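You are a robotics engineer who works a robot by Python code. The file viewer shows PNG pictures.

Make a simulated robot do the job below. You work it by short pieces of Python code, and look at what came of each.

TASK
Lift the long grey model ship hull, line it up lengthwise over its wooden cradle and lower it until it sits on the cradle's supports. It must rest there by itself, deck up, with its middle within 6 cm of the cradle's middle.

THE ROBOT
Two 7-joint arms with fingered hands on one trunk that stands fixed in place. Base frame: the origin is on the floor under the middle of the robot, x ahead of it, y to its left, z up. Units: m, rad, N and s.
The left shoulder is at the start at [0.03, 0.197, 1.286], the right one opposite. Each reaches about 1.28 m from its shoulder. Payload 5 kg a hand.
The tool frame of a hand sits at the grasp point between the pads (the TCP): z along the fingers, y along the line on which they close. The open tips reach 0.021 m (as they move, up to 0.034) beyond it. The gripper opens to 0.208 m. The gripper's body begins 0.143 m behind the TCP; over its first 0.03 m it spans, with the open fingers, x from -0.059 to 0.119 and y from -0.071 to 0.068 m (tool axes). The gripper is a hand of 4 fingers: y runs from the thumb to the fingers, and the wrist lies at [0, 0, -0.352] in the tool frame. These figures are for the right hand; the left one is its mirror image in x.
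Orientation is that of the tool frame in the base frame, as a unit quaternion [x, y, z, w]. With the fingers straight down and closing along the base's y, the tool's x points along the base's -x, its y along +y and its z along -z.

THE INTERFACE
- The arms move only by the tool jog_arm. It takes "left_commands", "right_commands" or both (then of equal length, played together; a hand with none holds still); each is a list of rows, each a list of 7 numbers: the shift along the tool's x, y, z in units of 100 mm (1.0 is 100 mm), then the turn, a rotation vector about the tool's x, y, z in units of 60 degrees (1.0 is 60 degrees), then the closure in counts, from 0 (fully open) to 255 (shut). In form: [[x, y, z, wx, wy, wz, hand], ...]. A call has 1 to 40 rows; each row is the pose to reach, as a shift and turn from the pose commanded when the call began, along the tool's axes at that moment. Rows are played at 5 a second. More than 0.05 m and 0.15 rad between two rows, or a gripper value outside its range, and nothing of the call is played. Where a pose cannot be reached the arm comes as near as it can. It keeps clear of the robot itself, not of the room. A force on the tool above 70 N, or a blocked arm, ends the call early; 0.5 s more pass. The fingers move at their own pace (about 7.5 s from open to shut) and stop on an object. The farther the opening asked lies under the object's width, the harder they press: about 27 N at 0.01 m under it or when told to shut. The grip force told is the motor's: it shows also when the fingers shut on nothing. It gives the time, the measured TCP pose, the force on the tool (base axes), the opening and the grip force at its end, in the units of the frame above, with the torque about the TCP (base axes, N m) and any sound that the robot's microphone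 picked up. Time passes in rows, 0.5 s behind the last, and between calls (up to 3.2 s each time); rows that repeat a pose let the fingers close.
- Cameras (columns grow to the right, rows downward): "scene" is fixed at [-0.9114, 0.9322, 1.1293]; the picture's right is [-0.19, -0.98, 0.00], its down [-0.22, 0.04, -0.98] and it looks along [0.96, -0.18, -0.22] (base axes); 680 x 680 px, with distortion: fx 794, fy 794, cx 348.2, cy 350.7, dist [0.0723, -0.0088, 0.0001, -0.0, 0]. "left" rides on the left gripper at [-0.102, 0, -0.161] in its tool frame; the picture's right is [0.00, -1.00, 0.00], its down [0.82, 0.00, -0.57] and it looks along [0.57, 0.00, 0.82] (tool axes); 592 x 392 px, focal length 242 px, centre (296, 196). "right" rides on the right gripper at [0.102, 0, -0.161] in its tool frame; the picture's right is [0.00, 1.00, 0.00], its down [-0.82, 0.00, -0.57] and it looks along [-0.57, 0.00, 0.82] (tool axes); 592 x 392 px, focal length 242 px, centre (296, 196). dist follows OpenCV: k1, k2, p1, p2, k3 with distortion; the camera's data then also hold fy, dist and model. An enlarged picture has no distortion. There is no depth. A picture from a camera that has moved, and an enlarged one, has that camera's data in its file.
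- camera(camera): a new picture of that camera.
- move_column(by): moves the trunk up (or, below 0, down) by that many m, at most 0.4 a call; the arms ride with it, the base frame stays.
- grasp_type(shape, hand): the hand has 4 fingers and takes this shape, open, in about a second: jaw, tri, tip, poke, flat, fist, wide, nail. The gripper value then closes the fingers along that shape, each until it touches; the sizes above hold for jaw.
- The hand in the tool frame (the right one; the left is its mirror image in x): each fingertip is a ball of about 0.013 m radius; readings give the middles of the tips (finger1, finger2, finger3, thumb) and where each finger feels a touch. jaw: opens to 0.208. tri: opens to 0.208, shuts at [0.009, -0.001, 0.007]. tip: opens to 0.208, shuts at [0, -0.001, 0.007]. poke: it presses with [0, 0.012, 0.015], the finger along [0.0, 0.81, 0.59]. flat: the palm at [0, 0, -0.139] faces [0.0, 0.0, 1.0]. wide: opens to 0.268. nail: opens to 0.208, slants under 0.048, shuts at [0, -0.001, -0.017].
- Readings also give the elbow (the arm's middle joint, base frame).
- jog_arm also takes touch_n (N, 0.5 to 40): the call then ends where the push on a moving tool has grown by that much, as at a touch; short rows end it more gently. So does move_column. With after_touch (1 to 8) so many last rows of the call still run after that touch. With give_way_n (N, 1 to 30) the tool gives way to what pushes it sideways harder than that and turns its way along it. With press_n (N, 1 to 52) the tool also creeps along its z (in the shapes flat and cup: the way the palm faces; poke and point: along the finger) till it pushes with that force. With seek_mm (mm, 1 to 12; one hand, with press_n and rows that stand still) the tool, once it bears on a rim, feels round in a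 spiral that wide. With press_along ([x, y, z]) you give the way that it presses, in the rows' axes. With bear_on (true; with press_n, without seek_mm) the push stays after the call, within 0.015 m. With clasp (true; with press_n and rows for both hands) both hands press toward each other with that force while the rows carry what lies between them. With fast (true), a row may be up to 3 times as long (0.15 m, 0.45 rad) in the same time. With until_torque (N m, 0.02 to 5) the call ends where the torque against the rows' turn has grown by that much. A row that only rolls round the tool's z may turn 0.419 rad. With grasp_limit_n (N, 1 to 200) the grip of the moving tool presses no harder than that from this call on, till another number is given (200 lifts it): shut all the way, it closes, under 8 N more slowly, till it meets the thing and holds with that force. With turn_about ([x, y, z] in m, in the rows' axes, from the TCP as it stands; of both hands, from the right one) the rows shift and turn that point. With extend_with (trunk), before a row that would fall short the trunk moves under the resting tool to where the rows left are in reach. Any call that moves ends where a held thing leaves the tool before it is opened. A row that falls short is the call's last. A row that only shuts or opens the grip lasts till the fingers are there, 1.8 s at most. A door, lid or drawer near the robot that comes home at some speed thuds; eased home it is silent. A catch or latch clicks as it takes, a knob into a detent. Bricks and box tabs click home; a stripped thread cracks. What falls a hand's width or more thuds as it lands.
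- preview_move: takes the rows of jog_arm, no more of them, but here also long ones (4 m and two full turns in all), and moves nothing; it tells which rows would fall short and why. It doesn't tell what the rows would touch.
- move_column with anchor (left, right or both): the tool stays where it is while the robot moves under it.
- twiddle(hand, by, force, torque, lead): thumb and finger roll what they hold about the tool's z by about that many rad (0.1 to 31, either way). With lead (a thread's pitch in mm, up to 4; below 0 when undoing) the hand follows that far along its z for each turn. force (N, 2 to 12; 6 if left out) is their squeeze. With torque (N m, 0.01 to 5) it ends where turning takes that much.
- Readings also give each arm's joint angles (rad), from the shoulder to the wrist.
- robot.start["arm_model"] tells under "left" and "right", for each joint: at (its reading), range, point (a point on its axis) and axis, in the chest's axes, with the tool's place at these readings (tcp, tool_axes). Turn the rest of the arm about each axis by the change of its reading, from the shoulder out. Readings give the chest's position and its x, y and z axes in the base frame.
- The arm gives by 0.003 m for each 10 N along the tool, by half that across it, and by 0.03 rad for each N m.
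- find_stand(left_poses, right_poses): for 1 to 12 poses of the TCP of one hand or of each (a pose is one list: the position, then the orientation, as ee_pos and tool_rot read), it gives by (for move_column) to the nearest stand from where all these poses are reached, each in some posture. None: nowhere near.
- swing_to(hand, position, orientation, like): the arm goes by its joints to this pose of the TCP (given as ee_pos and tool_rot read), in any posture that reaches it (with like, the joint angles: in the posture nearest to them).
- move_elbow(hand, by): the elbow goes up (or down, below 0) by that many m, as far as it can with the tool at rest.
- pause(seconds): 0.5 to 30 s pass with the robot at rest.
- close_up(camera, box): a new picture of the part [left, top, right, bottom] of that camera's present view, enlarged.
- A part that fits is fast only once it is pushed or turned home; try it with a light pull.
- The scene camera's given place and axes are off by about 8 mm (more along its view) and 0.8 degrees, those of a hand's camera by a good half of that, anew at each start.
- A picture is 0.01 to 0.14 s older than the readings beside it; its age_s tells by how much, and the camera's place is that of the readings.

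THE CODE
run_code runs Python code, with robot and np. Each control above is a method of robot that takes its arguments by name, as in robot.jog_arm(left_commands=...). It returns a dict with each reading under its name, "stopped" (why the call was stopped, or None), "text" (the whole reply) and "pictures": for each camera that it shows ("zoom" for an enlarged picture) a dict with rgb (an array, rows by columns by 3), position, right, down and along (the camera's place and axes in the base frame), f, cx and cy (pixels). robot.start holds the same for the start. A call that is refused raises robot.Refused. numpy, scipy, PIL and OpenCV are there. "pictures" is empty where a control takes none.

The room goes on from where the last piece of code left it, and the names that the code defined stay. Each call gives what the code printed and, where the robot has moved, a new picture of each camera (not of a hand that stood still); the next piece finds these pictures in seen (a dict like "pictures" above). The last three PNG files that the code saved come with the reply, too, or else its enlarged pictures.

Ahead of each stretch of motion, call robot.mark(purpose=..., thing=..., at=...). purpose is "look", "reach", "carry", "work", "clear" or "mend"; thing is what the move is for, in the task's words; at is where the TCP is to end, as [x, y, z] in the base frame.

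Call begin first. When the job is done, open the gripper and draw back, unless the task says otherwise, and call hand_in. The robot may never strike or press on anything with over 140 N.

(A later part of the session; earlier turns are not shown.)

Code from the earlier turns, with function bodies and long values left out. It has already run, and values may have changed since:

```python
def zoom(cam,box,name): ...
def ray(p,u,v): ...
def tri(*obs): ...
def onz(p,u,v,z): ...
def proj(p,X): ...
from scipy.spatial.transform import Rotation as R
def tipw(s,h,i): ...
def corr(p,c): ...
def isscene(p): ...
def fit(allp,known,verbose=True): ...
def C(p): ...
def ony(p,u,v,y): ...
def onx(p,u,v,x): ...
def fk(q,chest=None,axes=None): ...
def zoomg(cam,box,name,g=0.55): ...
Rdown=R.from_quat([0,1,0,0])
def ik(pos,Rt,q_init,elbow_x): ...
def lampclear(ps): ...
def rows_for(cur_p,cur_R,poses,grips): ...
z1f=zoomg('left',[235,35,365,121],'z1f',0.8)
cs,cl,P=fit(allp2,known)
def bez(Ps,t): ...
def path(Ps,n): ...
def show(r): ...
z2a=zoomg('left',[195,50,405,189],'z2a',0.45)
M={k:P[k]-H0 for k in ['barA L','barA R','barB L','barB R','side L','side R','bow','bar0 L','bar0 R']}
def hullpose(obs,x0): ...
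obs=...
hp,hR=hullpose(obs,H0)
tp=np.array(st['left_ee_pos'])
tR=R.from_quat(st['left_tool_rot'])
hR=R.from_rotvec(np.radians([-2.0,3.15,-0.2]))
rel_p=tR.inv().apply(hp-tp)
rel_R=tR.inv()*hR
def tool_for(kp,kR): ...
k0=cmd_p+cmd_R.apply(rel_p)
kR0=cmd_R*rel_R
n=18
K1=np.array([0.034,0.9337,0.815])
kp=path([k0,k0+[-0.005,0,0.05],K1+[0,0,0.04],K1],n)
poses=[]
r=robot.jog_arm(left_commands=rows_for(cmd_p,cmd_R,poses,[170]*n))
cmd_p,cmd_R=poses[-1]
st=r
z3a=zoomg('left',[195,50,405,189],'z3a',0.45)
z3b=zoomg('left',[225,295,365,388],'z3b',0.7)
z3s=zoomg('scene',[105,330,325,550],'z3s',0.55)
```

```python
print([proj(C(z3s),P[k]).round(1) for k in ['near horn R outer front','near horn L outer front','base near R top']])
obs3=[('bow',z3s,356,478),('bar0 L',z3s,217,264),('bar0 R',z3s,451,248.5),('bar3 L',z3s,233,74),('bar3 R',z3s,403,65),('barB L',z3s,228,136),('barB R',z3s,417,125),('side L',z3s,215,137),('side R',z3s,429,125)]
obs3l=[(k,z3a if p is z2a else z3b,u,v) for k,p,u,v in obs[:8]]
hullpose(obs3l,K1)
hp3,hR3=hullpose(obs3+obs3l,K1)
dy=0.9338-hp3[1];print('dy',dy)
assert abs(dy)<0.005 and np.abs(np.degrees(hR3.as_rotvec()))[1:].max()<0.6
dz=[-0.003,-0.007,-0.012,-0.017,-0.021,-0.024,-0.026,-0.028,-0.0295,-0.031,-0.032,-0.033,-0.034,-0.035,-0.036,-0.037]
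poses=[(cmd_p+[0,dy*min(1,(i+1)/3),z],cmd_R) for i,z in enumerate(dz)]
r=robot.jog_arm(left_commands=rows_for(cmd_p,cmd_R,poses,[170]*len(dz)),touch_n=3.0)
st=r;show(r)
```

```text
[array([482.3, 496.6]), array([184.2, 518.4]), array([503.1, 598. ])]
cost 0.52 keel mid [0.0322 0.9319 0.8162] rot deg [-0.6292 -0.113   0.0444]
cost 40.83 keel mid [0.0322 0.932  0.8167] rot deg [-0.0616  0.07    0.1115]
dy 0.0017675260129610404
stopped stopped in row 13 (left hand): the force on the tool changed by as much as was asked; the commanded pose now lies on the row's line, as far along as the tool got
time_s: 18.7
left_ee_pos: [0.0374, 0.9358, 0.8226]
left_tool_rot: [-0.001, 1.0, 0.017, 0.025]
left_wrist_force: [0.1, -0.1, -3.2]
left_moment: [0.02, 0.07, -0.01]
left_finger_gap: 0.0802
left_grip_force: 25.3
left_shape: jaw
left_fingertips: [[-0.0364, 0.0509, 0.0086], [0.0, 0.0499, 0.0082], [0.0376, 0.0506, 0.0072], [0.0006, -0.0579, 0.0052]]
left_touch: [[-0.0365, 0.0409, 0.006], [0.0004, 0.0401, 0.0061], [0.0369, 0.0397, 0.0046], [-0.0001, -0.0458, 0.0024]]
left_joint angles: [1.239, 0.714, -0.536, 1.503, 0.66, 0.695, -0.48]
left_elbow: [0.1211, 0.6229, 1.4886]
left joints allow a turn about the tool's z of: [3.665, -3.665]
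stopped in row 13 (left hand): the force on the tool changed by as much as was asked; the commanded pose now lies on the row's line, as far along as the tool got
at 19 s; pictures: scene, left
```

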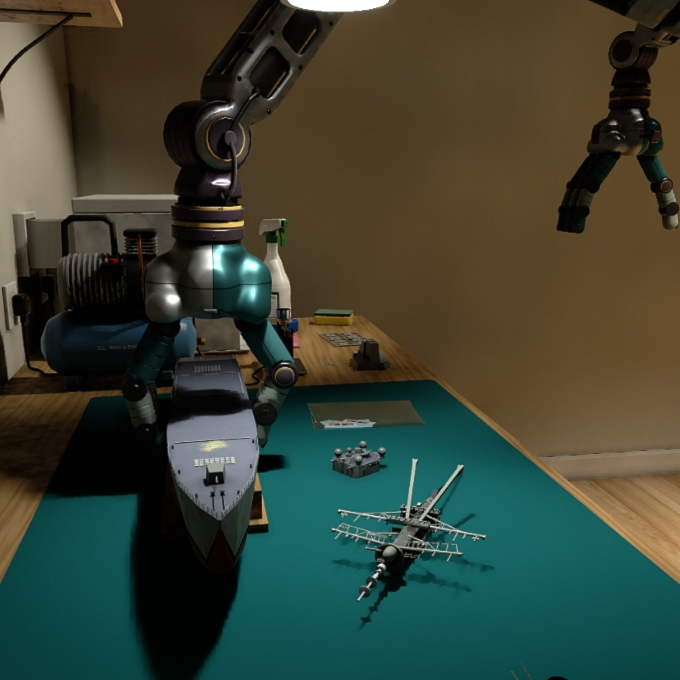

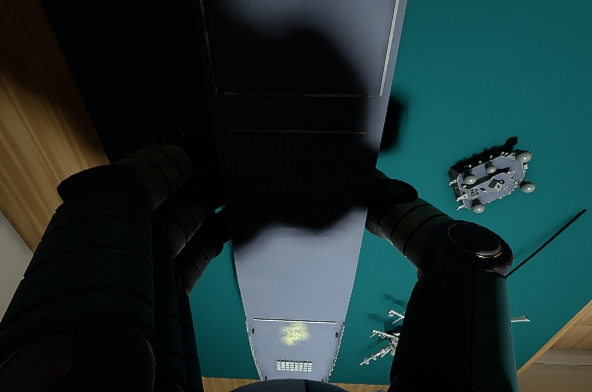

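```python
cmd_p=np.array(st['left_ee_pos'])
D=cmd_p+[0,0,-0.001]
E=np.array([0.11,0.925,0.955])
robot.mark(purpose='clear',thing='long grey model ship hull',at=E.tolist())
pp=path([D,D+[0,0,0.07],E-[0.04,0,0.03],E],11)
poses=[(D,cmd_R),(D,cmd_R)]
for i,p in enumerate(pp):
    a=(i+1)/len(pp)
    poses.append((p,R.from_rotvec((cmd_R*Rdown.inv()).as_rotvec()*(1-a))*Rdown))
r=robot.jog_arm(left_commands=rows_for(cmd_p,cmd_R,poses,[170,88]+[80]*len(pp)))
cmd_p,cmd_R=poses[-1];st=r;show(r)
```

```text
stopped None
time_s: 23.7
left_ee_pos: [0.1104, 0.9244, 0.9527]
left_tool_rot: [-0.001, 1.0, 0.0, -0.001]
left_wrist_force: [0.2, -0.3, 0.1]
left_moment: [0.02, 0.01, 0.04]
left_finger_gap: 0.1413
left_grip_force: 0.0
left_shape: jaw
left_fingertips: [[-0.0376, 0.0834, 0.0089], [-0.0004, 0.0843, 0.0077], [0.0368, 0.0843, 0.0085], [0.0007, -0.0864, 0.0064]]
left_joint angles: [0.986, 0.555, -0.693, 1.51, 0.445, 0.866, -0.204]
left_elbow: [0.1616, 0.5629, 1.5659]
left joints allow a turn about the tool's z of: [3.665, -3.665]
at 24 s; pictures: scene, left
```

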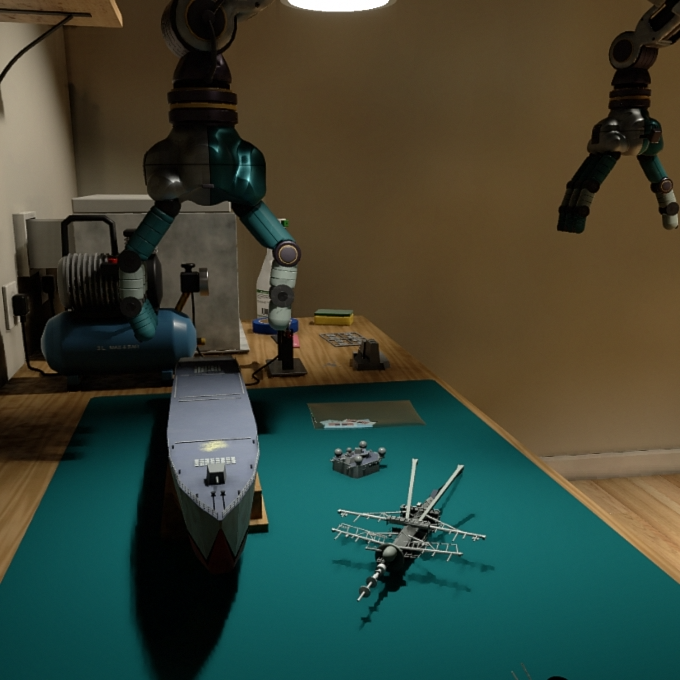

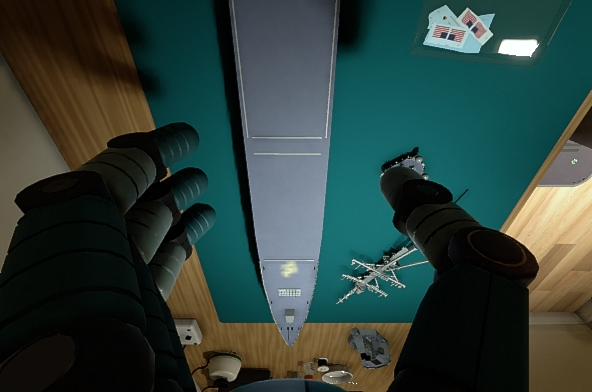

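```python
z4a=zoomg('left',[230,110,345,186],'z4a',0.8)
z4b=zoomg('left',[215,250,365,350],'z4b',0.9)
z4s=zoomg('scene',[95,345,335,585],'z4s',0.55)
K2=np.array([0.032,0.9335,0.785])
for k in M: print(k,[proj(C(z),K2+M[k]).round(1) for z in (z4a,z4b,z4s)])
print([proj(C(z4s),P[k]).round(1) for k in ['near horn R outer front','base near R top']])
```

```text
z4a 1247.6 339.8 443.1 (392, 592, 3)
z4b 950.0 319.5 -211.7 (392, 592, 3)
z4s 2263.2 716.9 16.3 (680, 680, 3)
barA L [array([127.1, 230.7]), array([ 157.6, -373.4]), array([232.5, 160.6])]
barA R [array([470.9, 231.4]), array([ 419.3, -372.9]), array([409.6, 150.5])]
barB L [array([119.3, 147.9]), array([ 151.6, -436.5]), array([233.5, 149.1])]
barB R [array([476.5, 149. ]), array([ 423.6, -435.6]), array([407.2, 139.6])]
side L [array([ 95.7, 147.1]), array([ 133.7, -437.1]), array([221.9, 150.1])]
side R [array([498.6, 148. ]), array([ 440.4, -436.4]), array([417.8, 138.8])]
bow [array([ 312.5, 1220.6]), array([298.7, 380.3]), array([349. , 510.6])]
bar0 L [array([179.8, 774.5]), array([197.6,  40.7]), array([223.4, 282.2])]
bar0 R [array([435.4, 775.3]), array([392.3,  41.2]), array([436.9, 268.1])]
bar3 L [array([  48.5, -561.6]), array([  97.7, -976.7]), array([237.9,  84.9])]
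bar3 R [array([ 525.8, -566.5]), array([ 461.1, -980.4]), array([393.9,  77.5])]
[array([470.5, 413.5]), array([489.6, 506.6])]
at 24 s; pictures: z4a.png, z4b.png, z4s.png
```

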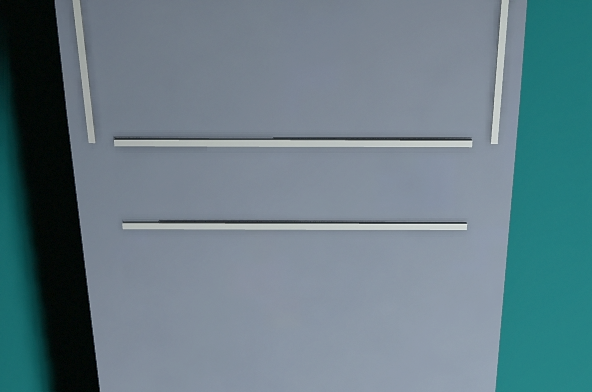

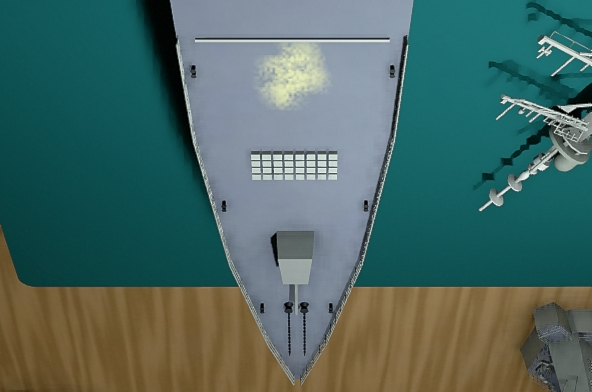

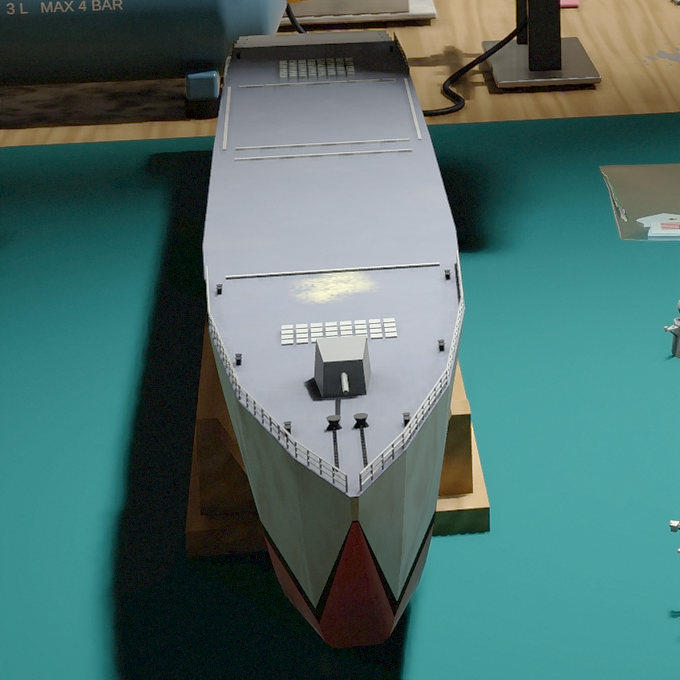

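```python
obs4=[('barA L',z4a,122,226),('barA R',z4a,467,227),('barB L',z4a,114,143),('barB R',z4a,472,144),('side L',z4a,91.5,143),('side R',z4a,494,144),('bar0 L',z4b,195,41),('bar0 R',z4b,389,41),('bow',z4b,297,385),
('bow',z4s,354,496),('bar0 L',z4s,226,277),('bar0 R',z4s,439,263),('barA L',z4s,235,159),('barA R',z4s,412,149),('bar3 L',z4s,240,86),('bar3 R',z4s,396,79)]
hp4,hR4=hullpose(obs4,K2)
cm=(P['base near R top']+P['base far L'])/2
print('cradle middle',cm,'offset',hp4-cm)
```

```text
cost 25.25 keel mid [0.0327 0.9338 0.7856] rot deg [0.2455 0.4239 0.1377]
cradle middle [0.0285 0.9337 0.7742] offset [0.0043 0.0001 0.0114]
at 24 s; pictures: none, as the robot has not moved
```

Request:
hand_in()

```text
Handed in.
```

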